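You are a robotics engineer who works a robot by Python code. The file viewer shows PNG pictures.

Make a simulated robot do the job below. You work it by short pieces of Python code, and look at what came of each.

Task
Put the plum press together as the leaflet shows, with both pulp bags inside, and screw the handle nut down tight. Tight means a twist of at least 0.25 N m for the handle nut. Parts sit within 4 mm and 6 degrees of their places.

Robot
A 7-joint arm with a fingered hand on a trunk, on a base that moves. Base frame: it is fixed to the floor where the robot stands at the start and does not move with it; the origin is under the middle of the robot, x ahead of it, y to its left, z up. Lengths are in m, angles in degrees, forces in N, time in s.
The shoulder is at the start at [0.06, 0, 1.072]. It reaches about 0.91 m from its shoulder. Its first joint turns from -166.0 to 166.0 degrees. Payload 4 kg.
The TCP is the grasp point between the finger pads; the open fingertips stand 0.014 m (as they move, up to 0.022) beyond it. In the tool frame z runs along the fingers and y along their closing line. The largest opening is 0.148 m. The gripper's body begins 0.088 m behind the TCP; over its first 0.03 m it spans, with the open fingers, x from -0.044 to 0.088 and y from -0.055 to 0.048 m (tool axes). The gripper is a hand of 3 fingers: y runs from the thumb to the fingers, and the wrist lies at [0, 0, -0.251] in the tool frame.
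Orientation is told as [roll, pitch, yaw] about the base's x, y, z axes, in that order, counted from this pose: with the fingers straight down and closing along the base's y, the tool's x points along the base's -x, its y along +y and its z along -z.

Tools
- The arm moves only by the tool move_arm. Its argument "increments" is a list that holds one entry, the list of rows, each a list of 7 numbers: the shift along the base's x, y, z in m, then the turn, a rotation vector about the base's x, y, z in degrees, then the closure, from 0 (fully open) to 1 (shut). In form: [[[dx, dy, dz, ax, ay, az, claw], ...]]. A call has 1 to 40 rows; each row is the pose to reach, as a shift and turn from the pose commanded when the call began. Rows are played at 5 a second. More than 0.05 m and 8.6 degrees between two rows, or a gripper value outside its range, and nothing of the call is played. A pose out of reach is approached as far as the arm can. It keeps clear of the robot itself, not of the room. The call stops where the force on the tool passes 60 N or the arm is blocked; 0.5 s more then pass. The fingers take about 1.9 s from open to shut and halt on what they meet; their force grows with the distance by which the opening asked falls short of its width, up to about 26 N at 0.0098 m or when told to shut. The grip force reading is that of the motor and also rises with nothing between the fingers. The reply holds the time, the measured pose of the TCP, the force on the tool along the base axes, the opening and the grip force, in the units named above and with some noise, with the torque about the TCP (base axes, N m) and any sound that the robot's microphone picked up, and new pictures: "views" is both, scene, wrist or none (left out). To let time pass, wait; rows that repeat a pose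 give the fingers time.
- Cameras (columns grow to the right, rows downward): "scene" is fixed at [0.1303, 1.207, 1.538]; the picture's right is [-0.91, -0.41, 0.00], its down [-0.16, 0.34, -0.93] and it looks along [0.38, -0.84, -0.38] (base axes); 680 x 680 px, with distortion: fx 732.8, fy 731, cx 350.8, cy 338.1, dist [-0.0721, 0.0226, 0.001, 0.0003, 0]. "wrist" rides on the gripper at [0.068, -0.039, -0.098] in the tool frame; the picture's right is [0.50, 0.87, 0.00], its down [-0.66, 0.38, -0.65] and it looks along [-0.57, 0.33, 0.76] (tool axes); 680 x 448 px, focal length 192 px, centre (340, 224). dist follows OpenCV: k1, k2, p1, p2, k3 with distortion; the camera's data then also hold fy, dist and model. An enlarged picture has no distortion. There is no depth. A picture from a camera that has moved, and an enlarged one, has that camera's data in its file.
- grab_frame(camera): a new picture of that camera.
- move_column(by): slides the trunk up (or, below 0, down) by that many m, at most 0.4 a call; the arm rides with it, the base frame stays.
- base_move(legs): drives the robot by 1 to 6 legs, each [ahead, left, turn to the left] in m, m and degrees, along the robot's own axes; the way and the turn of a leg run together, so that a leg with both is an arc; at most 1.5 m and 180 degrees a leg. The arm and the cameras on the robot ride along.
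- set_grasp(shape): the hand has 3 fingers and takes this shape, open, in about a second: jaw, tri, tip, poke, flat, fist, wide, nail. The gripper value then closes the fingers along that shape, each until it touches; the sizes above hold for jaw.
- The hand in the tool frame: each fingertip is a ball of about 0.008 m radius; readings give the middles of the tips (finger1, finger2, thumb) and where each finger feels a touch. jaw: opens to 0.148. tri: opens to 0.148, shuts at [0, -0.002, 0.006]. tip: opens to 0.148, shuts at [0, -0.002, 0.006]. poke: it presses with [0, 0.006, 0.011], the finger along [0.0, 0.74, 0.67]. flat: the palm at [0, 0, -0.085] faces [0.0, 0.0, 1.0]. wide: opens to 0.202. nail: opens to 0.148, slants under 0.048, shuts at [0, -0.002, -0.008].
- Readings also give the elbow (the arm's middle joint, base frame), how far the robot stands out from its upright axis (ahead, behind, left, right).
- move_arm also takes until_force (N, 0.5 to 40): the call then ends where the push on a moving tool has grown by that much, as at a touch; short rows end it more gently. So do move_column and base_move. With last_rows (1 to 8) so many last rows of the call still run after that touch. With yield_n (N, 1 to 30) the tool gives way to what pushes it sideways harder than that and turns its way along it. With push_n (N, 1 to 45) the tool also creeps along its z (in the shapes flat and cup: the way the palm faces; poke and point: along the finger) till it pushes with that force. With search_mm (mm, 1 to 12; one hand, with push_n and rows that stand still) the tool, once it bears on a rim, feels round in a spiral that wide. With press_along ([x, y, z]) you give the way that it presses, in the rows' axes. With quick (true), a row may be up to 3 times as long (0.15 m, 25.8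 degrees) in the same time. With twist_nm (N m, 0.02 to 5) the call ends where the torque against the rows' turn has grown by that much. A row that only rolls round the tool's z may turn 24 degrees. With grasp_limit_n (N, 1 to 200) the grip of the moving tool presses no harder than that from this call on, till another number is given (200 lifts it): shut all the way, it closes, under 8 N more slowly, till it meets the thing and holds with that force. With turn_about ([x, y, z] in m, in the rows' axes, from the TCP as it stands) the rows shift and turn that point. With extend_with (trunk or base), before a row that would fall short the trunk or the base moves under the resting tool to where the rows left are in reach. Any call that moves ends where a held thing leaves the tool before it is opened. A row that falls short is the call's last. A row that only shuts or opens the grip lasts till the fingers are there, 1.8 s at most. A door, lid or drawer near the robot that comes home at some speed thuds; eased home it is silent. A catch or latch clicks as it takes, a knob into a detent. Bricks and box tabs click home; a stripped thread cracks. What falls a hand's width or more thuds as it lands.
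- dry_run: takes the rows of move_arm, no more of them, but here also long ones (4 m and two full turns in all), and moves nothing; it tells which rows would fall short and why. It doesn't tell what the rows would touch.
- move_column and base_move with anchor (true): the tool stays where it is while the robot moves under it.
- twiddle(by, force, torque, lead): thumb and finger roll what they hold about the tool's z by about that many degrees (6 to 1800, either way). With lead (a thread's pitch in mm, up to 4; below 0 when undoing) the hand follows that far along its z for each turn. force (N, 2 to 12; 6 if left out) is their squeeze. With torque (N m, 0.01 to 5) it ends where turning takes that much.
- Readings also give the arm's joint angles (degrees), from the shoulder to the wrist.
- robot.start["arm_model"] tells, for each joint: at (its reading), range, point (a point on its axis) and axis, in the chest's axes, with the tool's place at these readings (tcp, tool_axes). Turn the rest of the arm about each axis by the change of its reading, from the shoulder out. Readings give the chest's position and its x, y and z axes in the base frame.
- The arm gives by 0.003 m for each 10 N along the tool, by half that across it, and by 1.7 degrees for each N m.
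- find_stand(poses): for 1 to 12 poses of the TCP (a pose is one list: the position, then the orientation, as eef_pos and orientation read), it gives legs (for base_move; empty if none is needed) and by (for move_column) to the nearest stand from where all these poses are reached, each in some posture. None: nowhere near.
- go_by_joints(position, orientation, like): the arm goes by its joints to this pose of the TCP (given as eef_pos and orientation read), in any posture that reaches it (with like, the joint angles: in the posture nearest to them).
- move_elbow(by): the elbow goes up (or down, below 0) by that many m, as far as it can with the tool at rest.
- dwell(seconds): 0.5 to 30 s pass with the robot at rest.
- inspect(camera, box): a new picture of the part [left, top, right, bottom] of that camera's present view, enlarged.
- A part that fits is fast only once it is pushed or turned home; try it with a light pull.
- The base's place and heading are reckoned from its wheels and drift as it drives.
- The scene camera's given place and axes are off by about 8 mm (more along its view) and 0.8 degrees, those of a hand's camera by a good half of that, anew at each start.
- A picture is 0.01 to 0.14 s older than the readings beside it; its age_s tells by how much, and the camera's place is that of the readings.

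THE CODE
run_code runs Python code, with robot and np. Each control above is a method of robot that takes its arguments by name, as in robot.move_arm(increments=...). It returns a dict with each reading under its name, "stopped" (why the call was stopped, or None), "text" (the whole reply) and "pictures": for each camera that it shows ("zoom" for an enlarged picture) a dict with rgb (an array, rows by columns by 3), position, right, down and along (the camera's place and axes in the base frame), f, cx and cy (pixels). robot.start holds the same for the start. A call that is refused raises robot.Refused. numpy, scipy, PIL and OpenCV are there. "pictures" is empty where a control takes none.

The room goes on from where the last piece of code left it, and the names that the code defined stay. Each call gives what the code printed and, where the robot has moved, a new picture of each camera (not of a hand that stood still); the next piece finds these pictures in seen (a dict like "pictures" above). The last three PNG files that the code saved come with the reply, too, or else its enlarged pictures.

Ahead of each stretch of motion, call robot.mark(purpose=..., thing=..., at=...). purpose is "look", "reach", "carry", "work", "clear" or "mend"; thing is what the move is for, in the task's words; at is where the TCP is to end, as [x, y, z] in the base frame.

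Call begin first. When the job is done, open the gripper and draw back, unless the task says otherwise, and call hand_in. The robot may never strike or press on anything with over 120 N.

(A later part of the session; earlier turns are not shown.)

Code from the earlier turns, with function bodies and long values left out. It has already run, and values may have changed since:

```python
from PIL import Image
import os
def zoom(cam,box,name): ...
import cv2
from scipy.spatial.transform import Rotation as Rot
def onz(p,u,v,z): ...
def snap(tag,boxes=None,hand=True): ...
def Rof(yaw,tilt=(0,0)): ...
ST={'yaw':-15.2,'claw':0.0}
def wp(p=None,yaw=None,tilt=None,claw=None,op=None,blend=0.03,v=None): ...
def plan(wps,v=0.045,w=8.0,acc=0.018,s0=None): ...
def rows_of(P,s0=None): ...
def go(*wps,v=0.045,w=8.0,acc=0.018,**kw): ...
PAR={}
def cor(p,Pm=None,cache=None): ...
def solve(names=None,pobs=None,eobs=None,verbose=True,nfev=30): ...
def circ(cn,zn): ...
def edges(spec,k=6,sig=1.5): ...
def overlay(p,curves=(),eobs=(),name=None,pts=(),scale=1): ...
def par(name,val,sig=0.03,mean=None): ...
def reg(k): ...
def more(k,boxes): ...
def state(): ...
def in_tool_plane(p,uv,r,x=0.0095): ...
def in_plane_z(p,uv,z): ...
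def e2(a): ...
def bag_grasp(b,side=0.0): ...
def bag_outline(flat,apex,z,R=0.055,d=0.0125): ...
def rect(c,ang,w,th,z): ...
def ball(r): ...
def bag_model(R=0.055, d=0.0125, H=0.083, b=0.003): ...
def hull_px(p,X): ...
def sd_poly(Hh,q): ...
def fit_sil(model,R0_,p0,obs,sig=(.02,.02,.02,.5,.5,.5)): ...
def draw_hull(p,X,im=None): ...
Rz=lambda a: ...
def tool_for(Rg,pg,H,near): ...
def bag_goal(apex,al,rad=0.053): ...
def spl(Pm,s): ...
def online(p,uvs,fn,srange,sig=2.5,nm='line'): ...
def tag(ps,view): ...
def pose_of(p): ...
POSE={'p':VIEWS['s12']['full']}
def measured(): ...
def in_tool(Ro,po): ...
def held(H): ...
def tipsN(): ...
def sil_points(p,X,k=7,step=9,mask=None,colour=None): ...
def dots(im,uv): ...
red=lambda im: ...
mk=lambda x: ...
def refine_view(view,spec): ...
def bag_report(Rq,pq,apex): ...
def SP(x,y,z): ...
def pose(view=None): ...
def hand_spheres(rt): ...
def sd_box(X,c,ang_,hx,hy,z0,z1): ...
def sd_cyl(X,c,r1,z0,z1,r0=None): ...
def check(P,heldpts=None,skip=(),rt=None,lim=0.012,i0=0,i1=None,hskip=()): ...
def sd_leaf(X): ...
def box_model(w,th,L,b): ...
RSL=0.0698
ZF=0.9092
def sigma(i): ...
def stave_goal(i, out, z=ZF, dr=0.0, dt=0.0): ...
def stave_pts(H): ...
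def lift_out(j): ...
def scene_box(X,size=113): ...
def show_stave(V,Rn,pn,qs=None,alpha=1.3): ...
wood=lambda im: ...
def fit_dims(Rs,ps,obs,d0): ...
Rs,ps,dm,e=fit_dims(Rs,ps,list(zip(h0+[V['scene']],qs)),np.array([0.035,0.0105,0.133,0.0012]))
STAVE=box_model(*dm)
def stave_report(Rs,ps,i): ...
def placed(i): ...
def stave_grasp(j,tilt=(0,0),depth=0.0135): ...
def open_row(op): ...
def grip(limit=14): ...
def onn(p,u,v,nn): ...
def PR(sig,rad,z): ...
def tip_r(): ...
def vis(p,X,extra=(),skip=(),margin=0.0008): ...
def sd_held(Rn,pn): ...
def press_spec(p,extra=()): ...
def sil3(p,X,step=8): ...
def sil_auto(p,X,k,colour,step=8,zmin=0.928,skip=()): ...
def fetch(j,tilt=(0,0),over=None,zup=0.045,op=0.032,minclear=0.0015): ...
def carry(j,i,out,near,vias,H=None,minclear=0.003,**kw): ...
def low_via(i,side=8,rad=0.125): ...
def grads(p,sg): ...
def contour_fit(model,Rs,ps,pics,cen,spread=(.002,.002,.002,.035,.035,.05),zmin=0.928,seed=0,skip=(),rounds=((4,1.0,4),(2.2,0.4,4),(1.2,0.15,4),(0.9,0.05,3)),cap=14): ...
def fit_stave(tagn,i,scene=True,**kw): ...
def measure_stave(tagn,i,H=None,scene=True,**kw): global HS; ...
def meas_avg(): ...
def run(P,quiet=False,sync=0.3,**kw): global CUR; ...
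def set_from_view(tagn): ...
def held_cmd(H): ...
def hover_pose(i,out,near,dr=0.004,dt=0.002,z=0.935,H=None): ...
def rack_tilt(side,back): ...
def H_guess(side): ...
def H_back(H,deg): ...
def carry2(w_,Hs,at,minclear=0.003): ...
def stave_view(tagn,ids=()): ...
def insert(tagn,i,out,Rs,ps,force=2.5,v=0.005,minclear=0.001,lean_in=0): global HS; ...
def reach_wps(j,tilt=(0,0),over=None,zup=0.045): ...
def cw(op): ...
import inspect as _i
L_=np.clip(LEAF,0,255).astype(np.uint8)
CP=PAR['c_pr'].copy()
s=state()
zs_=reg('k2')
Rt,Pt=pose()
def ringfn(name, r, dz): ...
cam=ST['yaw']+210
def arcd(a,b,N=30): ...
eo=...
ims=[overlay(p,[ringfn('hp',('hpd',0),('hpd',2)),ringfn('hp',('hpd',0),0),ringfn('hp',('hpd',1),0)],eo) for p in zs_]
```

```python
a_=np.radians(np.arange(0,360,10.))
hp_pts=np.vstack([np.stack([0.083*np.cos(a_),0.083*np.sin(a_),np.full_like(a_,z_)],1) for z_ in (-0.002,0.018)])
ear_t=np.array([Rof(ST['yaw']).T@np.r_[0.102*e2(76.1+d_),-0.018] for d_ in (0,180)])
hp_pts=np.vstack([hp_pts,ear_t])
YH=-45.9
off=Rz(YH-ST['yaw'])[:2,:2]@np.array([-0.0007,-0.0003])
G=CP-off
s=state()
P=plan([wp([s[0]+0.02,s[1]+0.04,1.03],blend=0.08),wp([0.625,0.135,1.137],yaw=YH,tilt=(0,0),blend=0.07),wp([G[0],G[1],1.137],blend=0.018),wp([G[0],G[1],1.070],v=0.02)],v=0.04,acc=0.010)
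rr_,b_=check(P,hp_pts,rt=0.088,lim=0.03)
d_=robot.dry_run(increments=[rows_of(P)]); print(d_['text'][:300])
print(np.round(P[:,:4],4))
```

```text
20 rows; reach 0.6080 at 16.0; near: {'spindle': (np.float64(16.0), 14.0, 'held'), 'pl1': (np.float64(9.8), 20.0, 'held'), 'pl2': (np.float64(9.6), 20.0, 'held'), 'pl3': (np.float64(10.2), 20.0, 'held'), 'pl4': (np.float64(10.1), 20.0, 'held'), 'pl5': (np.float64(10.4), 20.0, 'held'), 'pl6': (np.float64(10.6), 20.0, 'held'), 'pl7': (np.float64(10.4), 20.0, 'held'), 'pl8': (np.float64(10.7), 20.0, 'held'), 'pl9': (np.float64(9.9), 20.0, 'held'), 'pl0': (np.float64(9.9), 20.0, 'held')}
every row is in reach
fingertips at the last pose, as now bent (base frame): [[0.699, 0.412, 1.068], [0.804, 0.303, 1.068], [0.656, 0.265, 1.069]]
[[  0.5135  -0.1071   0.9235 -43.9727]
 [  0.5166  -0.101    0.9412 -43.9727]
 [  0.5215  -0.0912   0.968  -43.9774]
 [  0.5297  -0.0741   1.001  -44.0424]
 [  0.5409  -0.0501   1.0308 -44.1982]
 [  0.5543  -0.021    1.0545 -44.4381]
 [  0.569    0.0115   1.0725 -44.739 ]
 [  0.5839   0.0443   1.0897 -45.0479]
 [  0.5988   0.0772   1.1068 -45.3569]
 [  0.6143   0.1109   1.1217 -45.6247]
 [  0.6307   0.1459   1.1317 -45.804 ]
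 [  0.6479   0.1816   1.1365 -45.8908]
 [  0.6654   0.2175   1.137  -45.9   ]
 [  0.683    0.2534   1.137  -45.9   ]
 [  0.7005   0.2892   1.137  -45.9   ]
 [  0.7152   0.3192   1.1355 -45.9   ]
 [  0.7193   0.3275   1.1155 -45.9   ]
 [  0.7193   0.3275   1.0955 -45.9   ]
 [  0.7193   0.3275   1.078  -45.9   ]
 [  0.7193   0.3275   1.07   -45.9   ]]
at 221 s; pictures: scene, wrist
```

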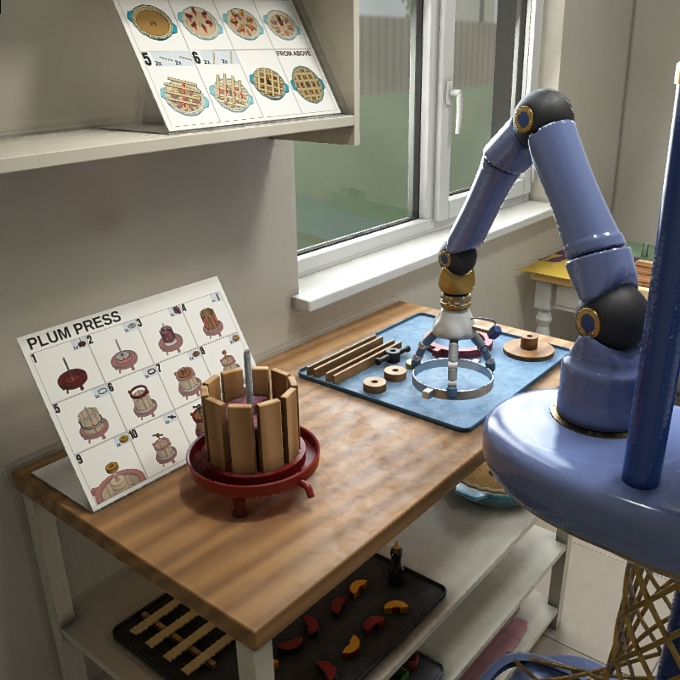

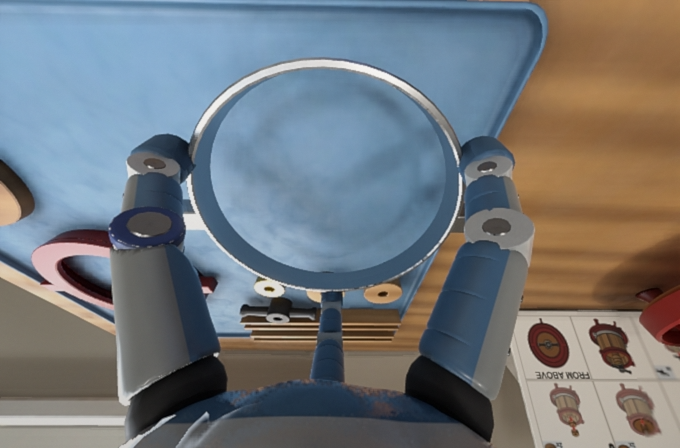

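```python
r=run(P)
zb=zoom('scene',[175,300,335,460],'zb.png')
Image.fromarray(POSE['p']['rgb']).resize((1360,896),Image.LANCZOS).save('w.png')
```

```text
t 225.9 p [0.7208, 0.3268, 1.0703] yaw -45.9 tilt [-0.1  0.1] F [0.8, -0.2, -3.2] T [0.05, 0.01, 0.02] op 0.1615 gf 15.6 q [-28.4, 42.4, 20.5, 66.2, -14.3, 73.9, -11.4] trunk 0.002
   tips [[0.0752, 0.0426, 0.0025], [-0.0756, 0.043, 0.0017], [-0.0006, -0.0877, 0.0027]]
   > touch: [[0.0713, 0.0399, -0.0021], [-0.0721, 0.0395, -0.0024], [0.0002, -0.0834, -0.0017]]
   tcp [0.7203 0.327  1.0699] meas-cmd [ 1.  -0.4 -0.1] [ 0.  -0.2  0.2]
at 226 s; pictures: scene, wrist, zb.png, w.png
```

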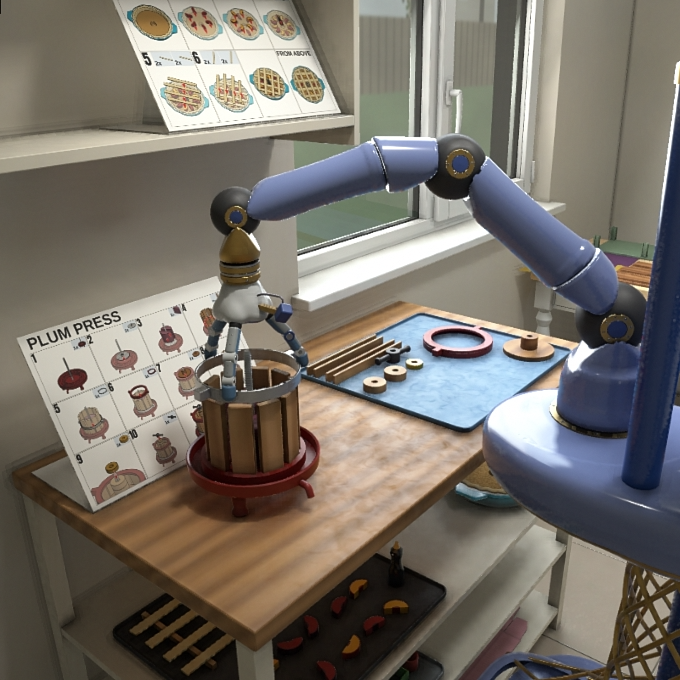

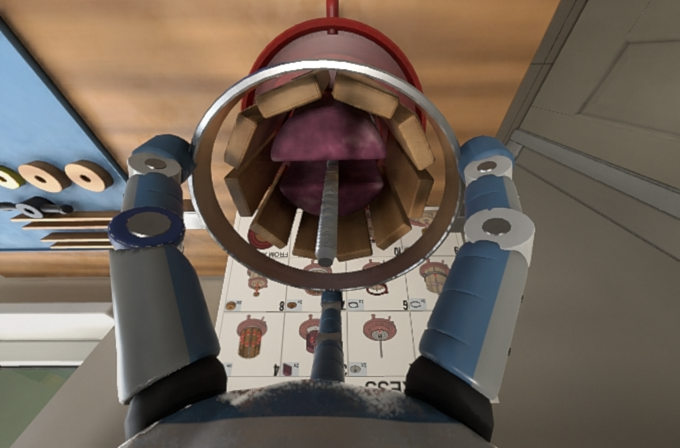

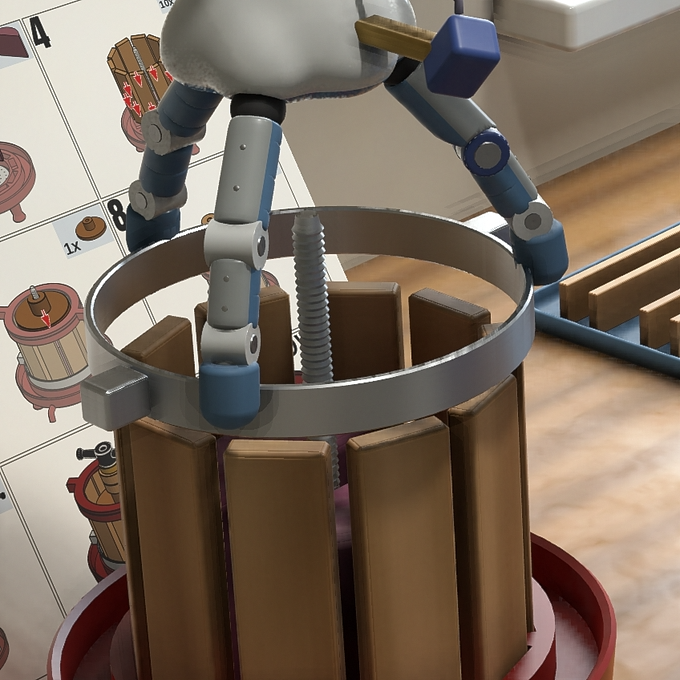

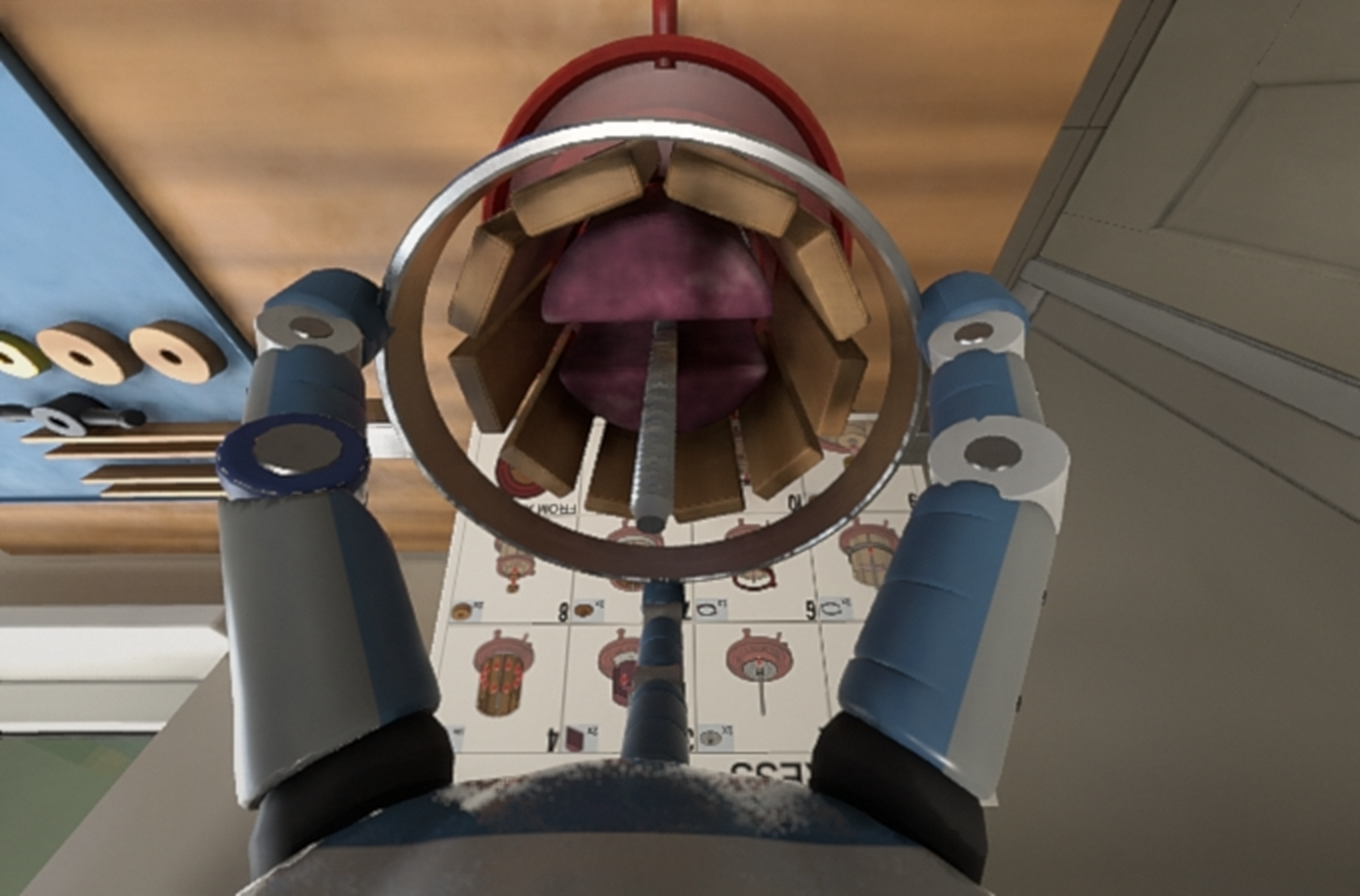

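```python
V=snap('k3',[[170,40,340,210],[320,40,490,210],[170,140,340,310],[320,140,490,310]]); zs_=reg('k3'); par('v_k3',np.zeros(6),1e-5)
Rt,Pt=pose(); print(Pt)
PAR['hp']=np.r_[Pt[0]-0.001,Pt[1]-0.0004,Pt[2]+0.001,0,0]; par('hp',PAR['hp'],0.05)
cam=ST['yaw']+210
for k in (10,6):
    spec=[]
    for p in zs_:
        spec+=[(p,ringfn('hp',('hpd',0),('hpd',2)),np.r_[arcd(cam+60,cam+300,60)],'ib'),(p,ringfn('hp',('hpd',0),0),arcd(cam-45,cam+45,30),'it'),(p,ringfn('hp',('hpd',1),0),np.r_[arcd(cam+110,cam+160,15),arcd(cam+200,cam+250,15)],'ot')]
    eo=edges(spec,k); solve(['hp'],[],eo,verbose=(k==6))
print('in tool',Rt.T@(PAR['hp'][:3]-Pt), 'world off',PAR['hp'][:3]-Pt,np.degrees(PAR['hp'][3:]))
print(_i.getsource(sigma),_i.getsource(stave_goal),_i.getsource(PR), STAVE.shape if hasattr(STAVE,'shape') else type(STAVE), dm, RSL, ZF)
def top_rect(i,z=1.043,c=None,r0=0.0648,r1=0.0748,hw=0.0178):
    c=CP if c is None else c; sg=sigma(i); er=e2(sg); et=e2(sg+90)
    return np.array([np.r_[c+er*a+et*b,z] for a,b in ((r0,-hw),(r1,-hw),(r1,hw),(r0,hw),(r0,-hw))])
cur=[top_rect(i) for i in range(10)]
hb=ringfn('hp',0.080,-0.019)(PAR,np.radians(np.arange(0,361,3.))); hb2=hb.copy(); hb2[:,2]=1.043
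ims=[overlay(p,cur+[hb2,np.array([[CP[0],CP[1],1.0],[CP[0],CP[1],1.103]])],eo) for p in zs_]
Image.fromarray(np.vstack([np.hstack(ims[:2]),np.hstack(ims[2:])])).save('a.png')
```

```text
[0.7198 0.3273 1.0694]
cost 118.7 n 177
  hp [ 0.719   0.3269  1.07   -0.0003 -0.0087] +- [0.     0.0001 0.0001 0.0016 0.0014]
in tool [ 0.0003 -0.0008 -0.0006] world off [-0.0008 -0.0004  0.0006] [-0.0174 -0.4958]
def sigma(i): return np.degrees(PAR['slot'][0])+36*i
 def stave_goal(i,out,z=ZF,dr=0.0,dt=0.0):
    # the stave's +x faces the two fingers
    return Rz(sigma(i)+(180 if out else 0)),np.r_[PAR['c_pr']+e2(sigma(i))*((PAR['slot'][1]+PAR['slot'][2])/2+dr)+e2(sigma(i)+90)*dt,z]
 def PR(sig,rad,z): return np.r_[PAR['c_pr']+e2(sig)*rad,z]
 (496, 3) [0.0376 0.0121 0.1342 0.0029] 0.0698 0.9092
at 226 s; pictures: a.png
```

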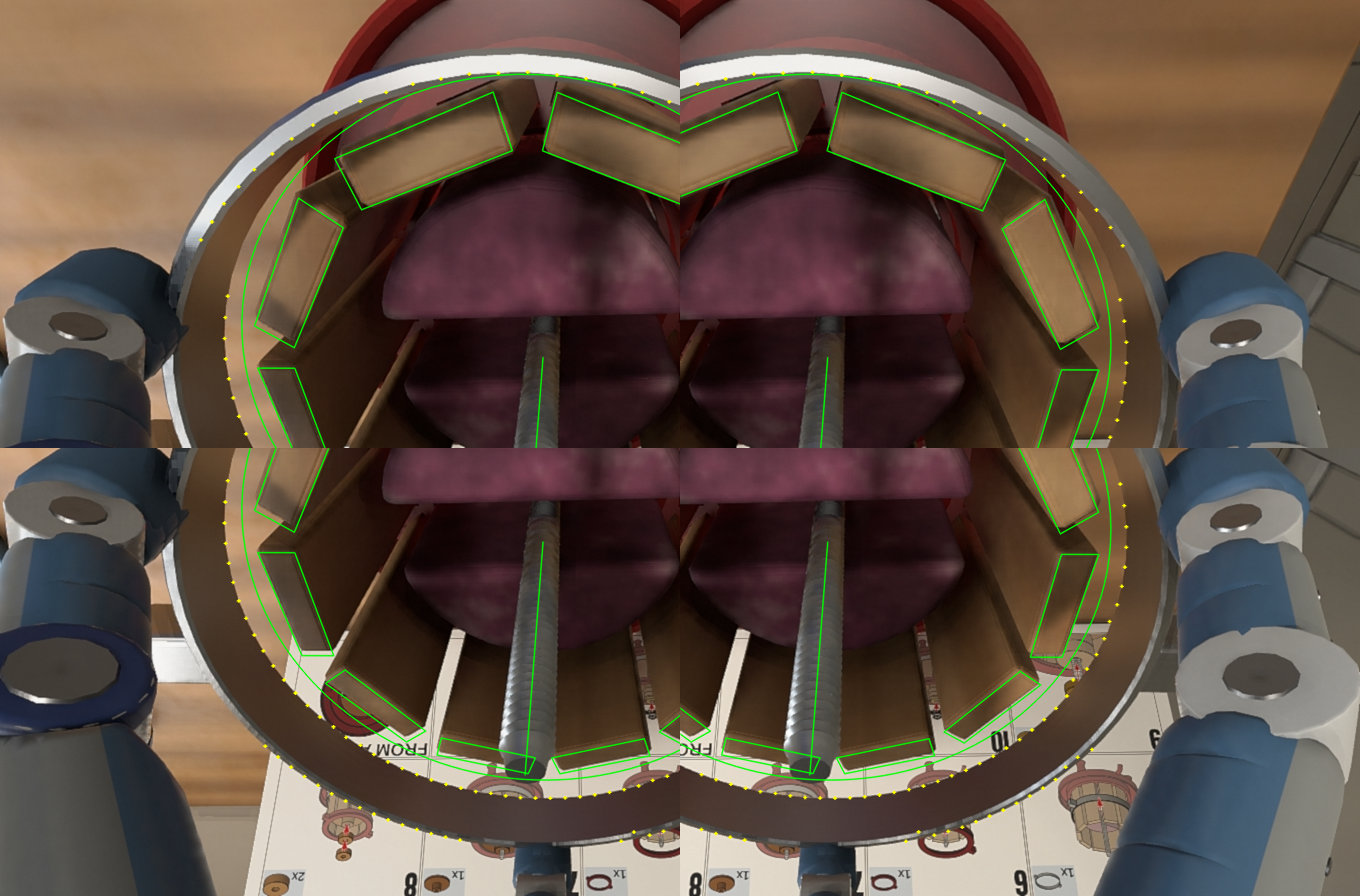

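```python
pl,pr=cor(zs_[2]),cor(zs_[3])
for z_ in (1.070,1.068):
    L1=onz(pl,170,637-448,z_);L2=onz(pl,170,683-448,z_);R1_=onz(pr,1168-680,648-448,z_);R2_=onz(pr,1160-680,690-448,z_)
    Lc=(L1+L2)/2;Rc=(R1_+R2_)/2; d=Rc-Lc
    print(L1,L2,R1_,R2_,np.degrees(np.arctan2(d[1],d[0])))
zc=zoom('wrist',[170,180,250,250],'za.png'); zd=zoom('wrist',[420,180,500,250],'zb.png')
```

```text
[0.6859 0.2467 1.07  ] [0.6982 0.2354 1.07  ] [0.735 0.411 1.07 ] [0.7493 0.4107 1.07  ] 73.55325719795069
[0.6868 0.2444 1.068 ] [0.6993 0.2329 1.068 ] [0.7369 0.4121 1.068 ] [0.7515 0.4118 1.068 ] 73.55325719795071
at 226 s; pictures: za.png, zb.png
```

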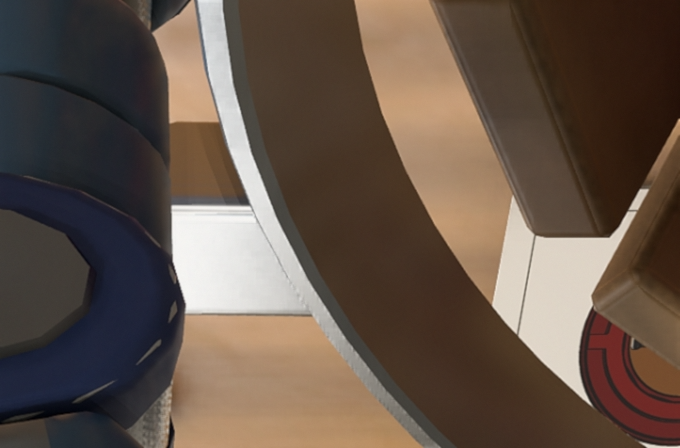

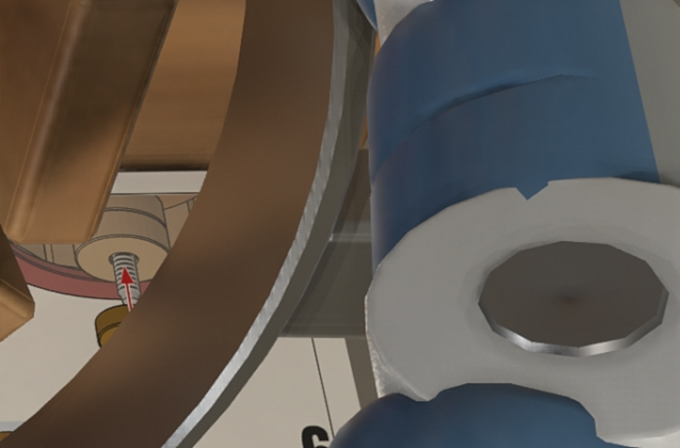

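```python
s=state(); print(s)
dxy=CP-PAR['hp'][:2]
r=go(wp([s[0]+dxy[0],s[1]+dxy[1],1.058],blend=0.003),wp([s[0]+dxy[0],s[1]+dxy[1],1.028]),v=0.005,acc=0.004,until_force=3)
zb=zoom('scene',[175,320,335,480],'zb.png')
Image.fromarray(POSE['p']['rgb']).resize((1360,896),Image.LANCZOS).save('w.png')
```

```text
[  0.7196   0.3273   1.07   -45.8979  -0.0504   0.0531   1.    ]
t 228.4 p [0.7204, 0.3281, 1.0289] yaw -45.9 tilt [-0.1  0.2] F [1.1, 0.0, -2.8] T [0.01, -0.02, -0.02] op 0.1606 gf 16.3 q [-28.4, 44.5, 19.8, 70.0, -14.9, 68.1, -10.8] trunk 0.002
   tips [[0.0752, 0.0426, 0.0025], [-0.0761, 0.043, 0.0031], [-0.0006, -0.0877, 0.0027]]
   > touch: [[0.0714, 0.0406, -0.0014], [-0.0716, 0.0404, -0.0004], [0.0, -0.0825, -0.001]]
   tcp [0.7204 0.3279 1.029 ] meas-cmd [1.3 0.2 1. ] [ 0.1 -0.2  0.1]
at 228 s; pictures: scene, wrist, zb.png, w.png
```

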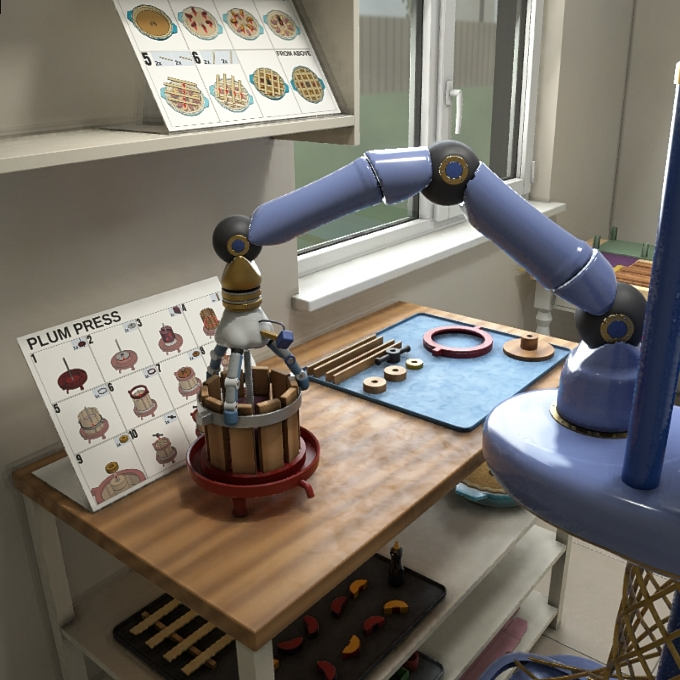

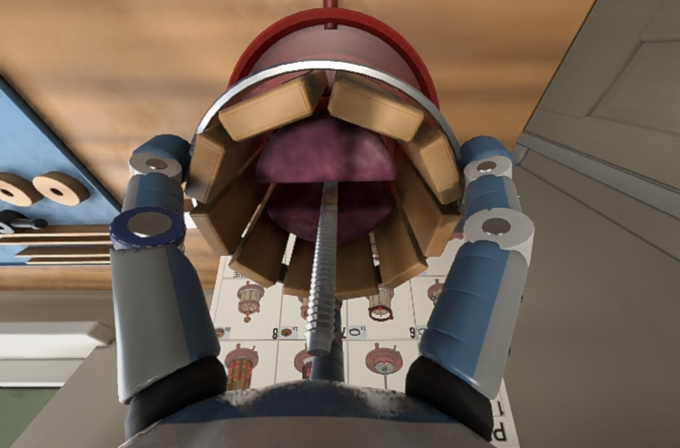

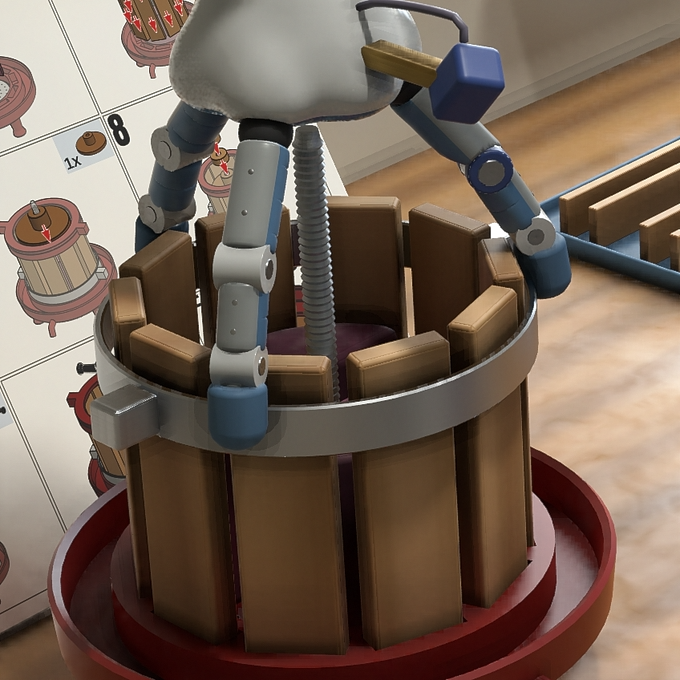

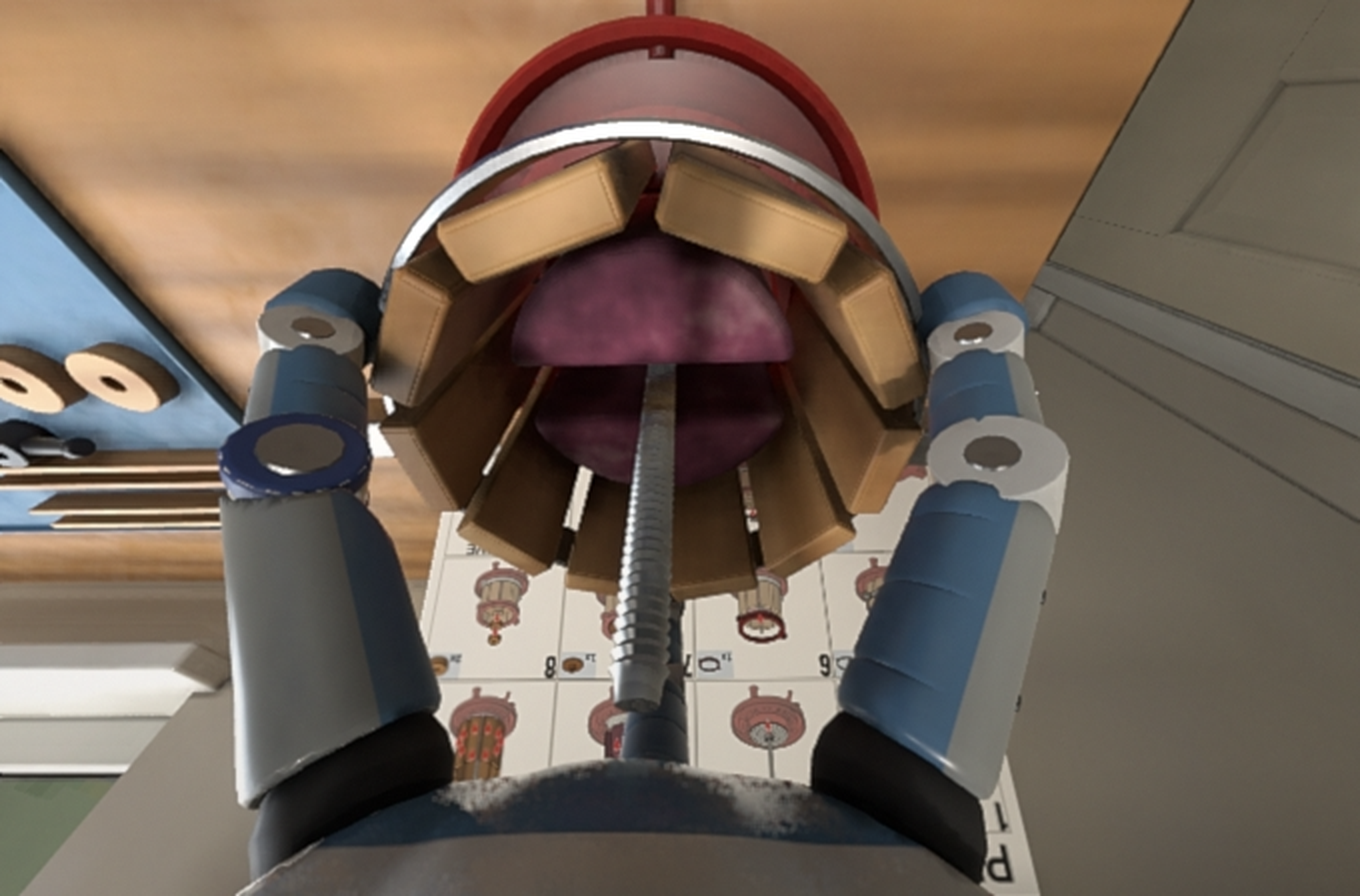

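```python
Vsp=snap('k4',[[280,170,380,370]]); reg('k4')
s=state()
robot.mark(purpose='clear',thing='hoop',at=[float(s[0]),float(s[1]),1.125])
P=s[None].copy(); P[0,6]=cw(0.188)
r=run(P)
zb=zoom('scene',[175,345,335,505],'zb.png')
Image.fromarray(POSE['p']['rgb']).resize((1360,896),Image.LANCZOS).save('w.png')
```

```text
t 229.6 p [0.72, 0.3282, 1.0287] yaw -45.8 tilt [-0.1  0.1] F [-0.4, -0.4, 0.3] T [-0.01, 0.03, 0.04] op 0.1886 gf 0.1 q [-28.4, 44.5, 19.8, 70.1, -14.9, 68.0, -10.7] trunk 0.002
   tips [[0.0878, 0.0517, -0.007], [-0.0883, 0.0501, -0.0069], [-0.0002, -0.102, -0.0083]]
   > mean force: [0.01, -0.07, -0.87]
   tcp [0.72   0.3279 1.0287] meas-cmd [0.5 0.2 0.4] [ 0.1 -0.1  0. ]
at 230 s; pictures: scene, wrist, zb.png, w.png
```

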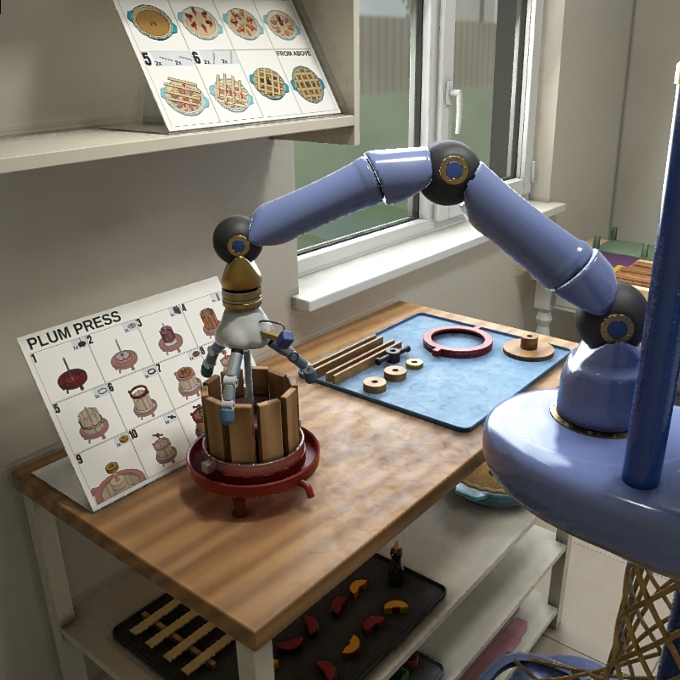

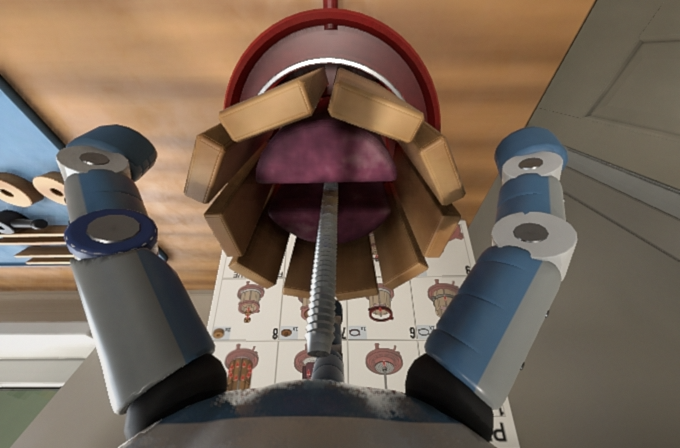

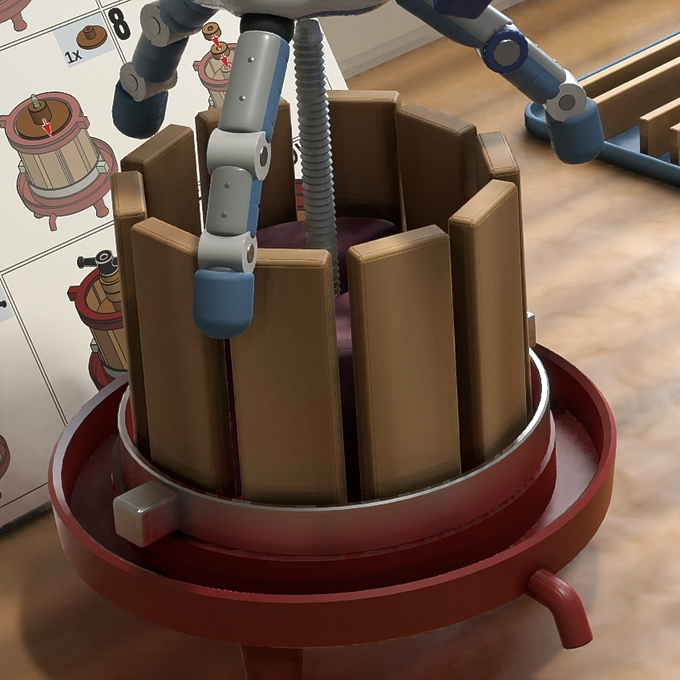

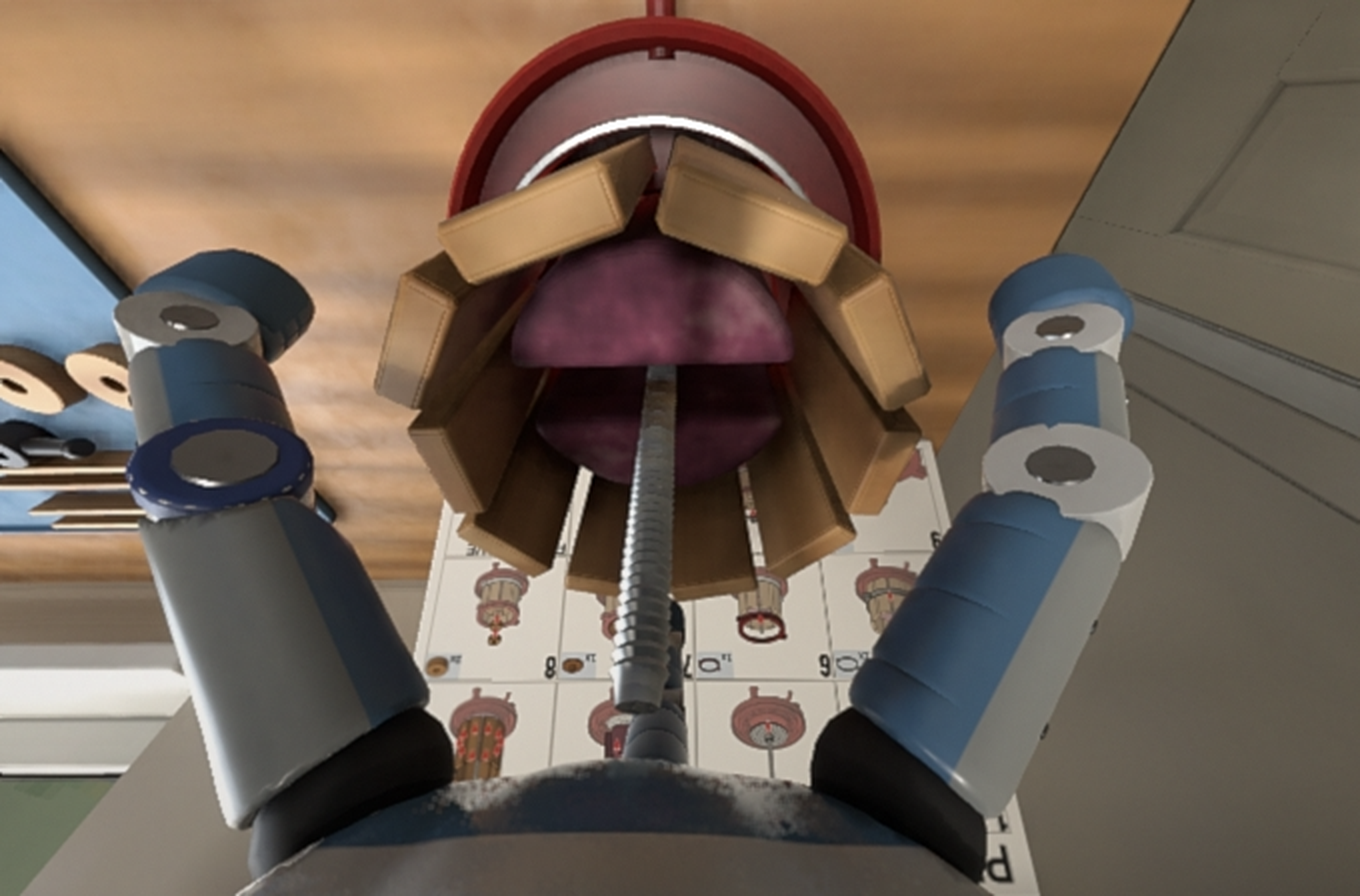

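```python
zA=zoom('scene',[195,405,315,495],'zb.png'); tag([zA],'scene')
V=snap('k5',[[230,20,430,140],[170,60,340,230],[320,60,490,230],[170,170,340,340],[320,170,490,340]]); zs_=reg('k5'); par('v_k5',np.zeros(6),0.001)
par('hq',np.r_[CP,0.946,0,0],0.05)
def ear_box(c,ang_,z0,z1,r0=0.083,r1=0.101,hw=0.007,R_=np.eye(3)):
    er=np.r_[e2(ang_),0]; et=np.r_[e2(ang_+90),0]; Z=np.array([0,0,1.])
    C=lambda a,b,z:c+R_@(er*a+et*b+Z*z)
    return [np.array([C(r0,-hw,z1),C(r1,-hw,z1),C(r1,hw,z1),C(r0,hw,z1),C(r0,-hw,z1)]),np.array([C(r1,-hw,z1),C(r1,-hw,z0),C(r1,hw,z0),C(r1,hw,z1)])]
cur=[ringfn('hq',0.083,0),ringfn('hq',0.083,-0.019),circ('c_pr','pr_ro')]+ear_box(PAR['hq'][:3],74.2,-0.018,-0.001)+ear_box(PAR['hq'][:3],254.2,-0.018,-0.001)
overlay(zA,cur,name='a.png',scale=2)
ims=[overlay(p,[top_rect(i) for i in range(10)]+[ringfn('hq',0.083,0),ringfn('hq',0.080,0)]) for p in zs_]
Image.fromarray(np.vstack([np.hstack(ims[1:3]),np.hstack(ims[3:])])).save('b.png')
Image.fromarray(cv2.resize(zA['rgb'],None,fx=2,fy=2,interpolation=cv2.INTER_CUBIC)).save('zb.png')
```

```text
at 230 s; pictures: a.png, b.png, zb.png
```

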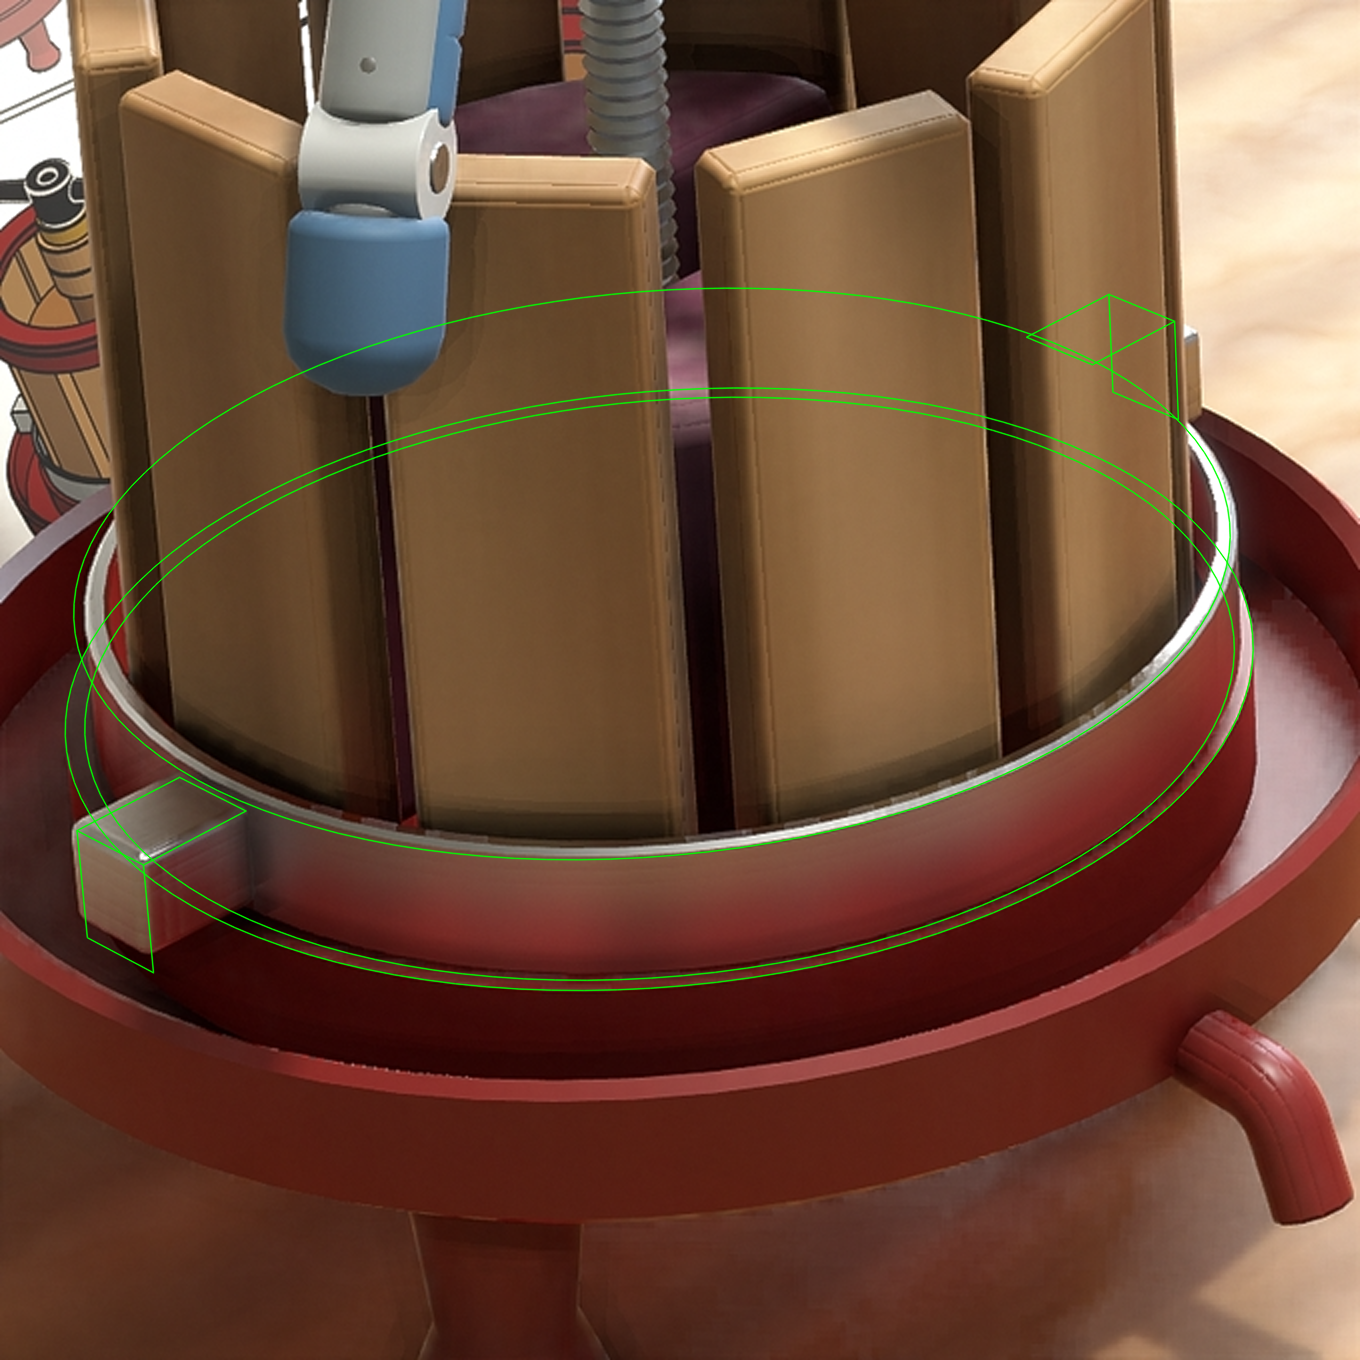

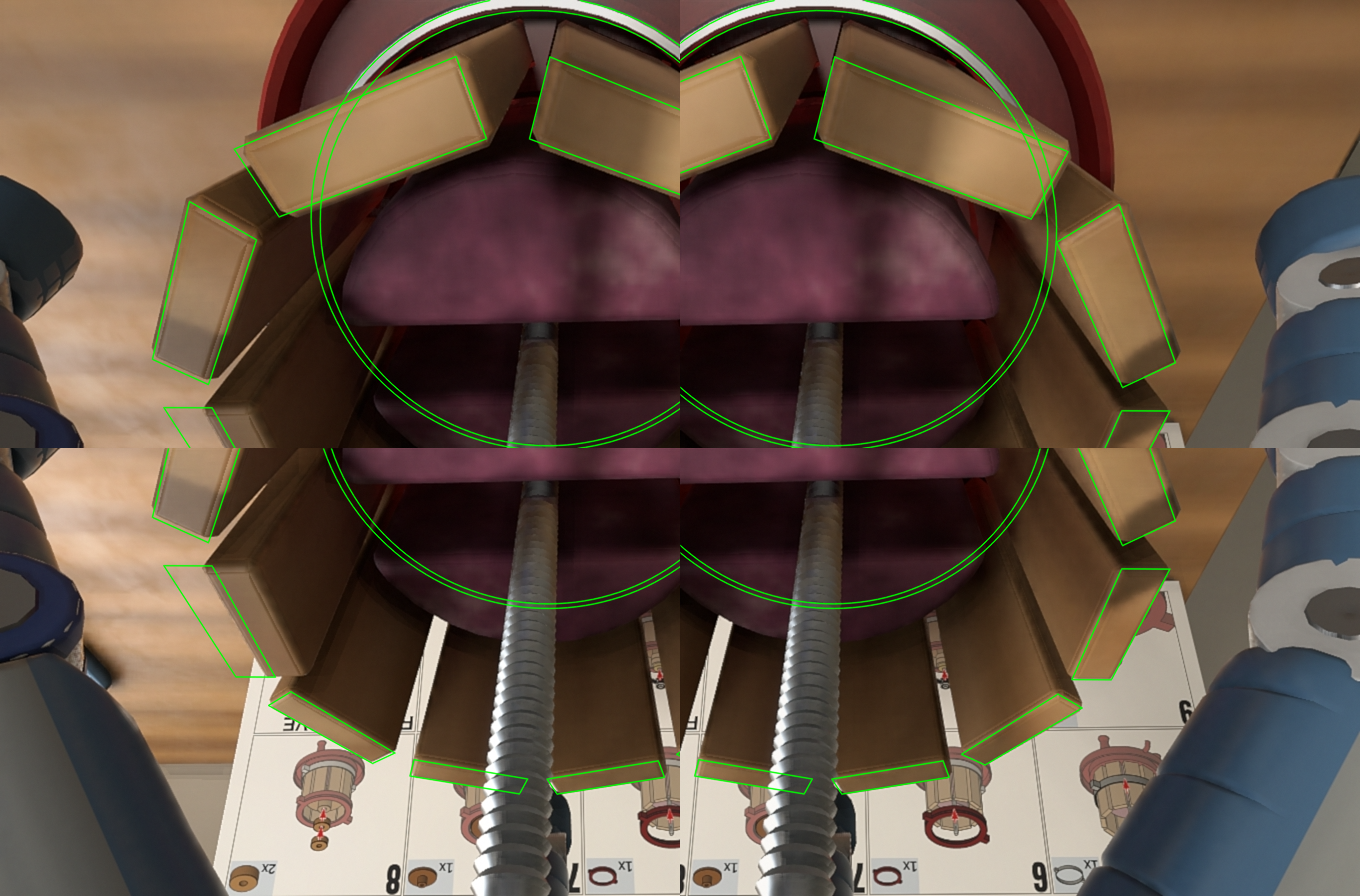

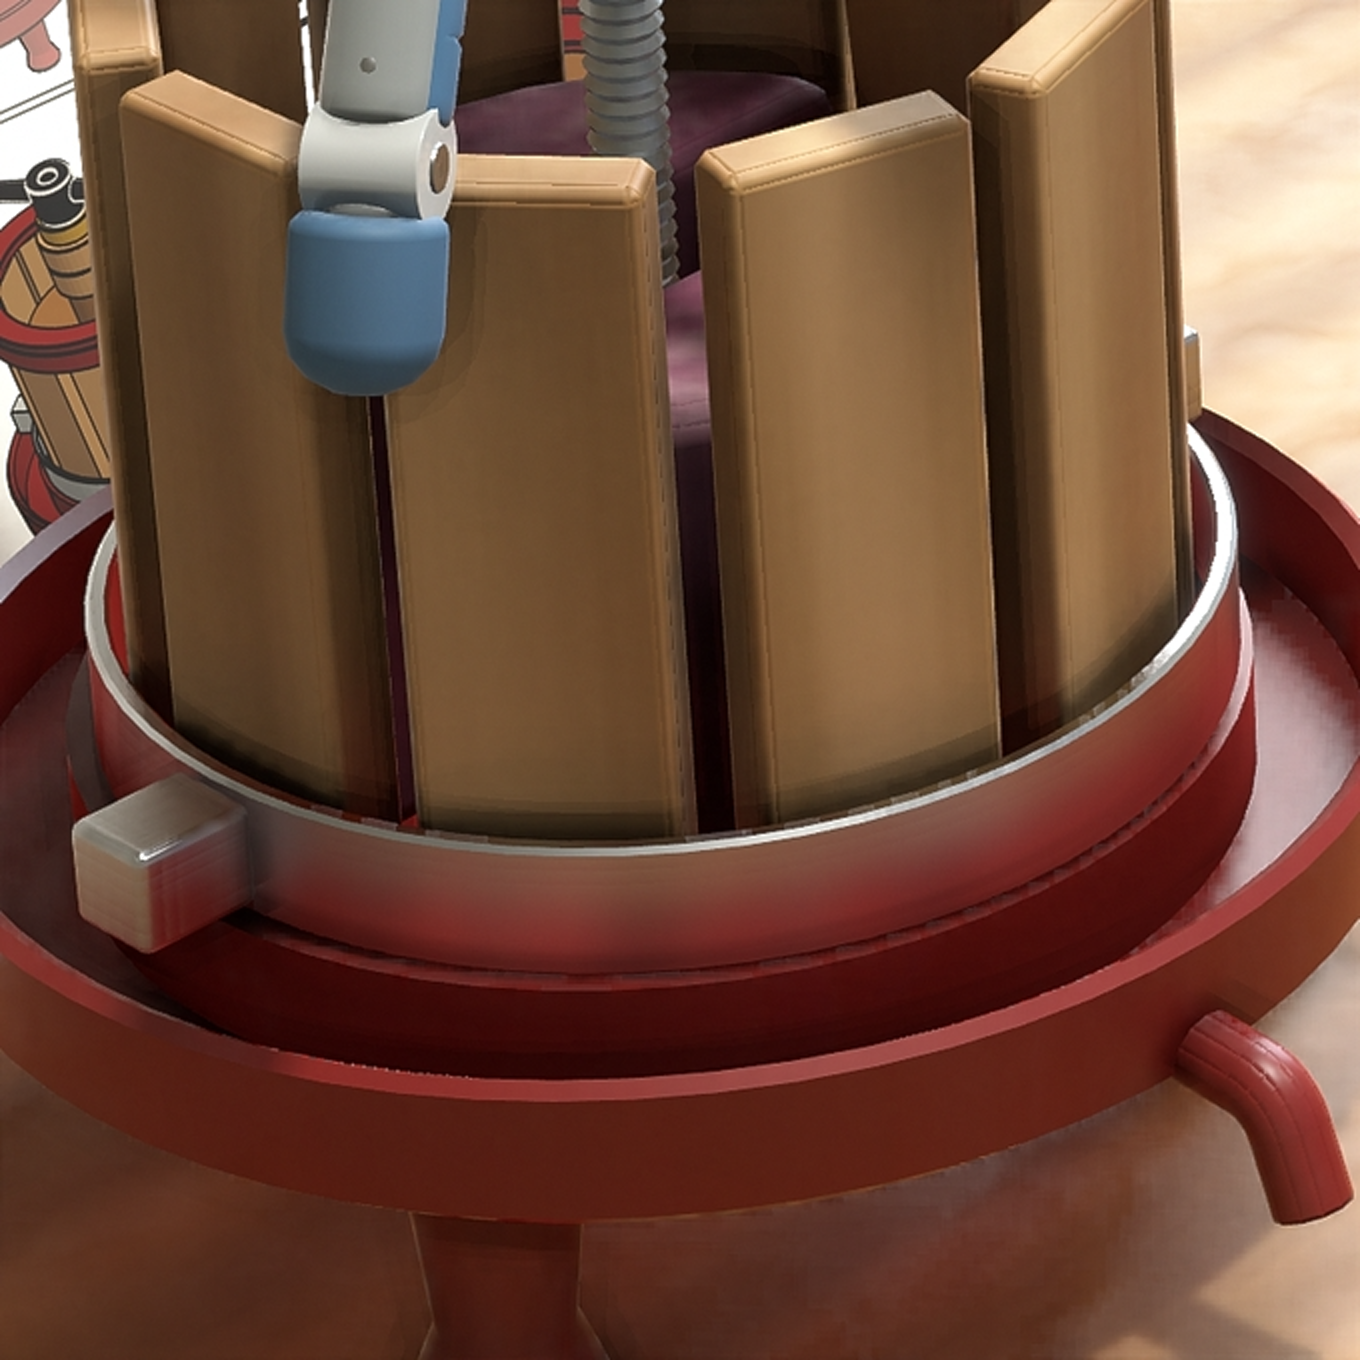

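```python
zq_=more('k5',[[180,180,280,280]])[0]
overlay(zq_,[top_rect(3),top_rect(2),top_rect(4)],name='a.png',scale=2)
zB=zoom('scene',[225,350,315,440],'zb.png'); tag([zB],'scene')
overlay(zB,[top_rect(i) for i in range(10)],name='b.png',scale=2)
```

```text
at 230 s; pictures: a.png, zb.png, b.png
```

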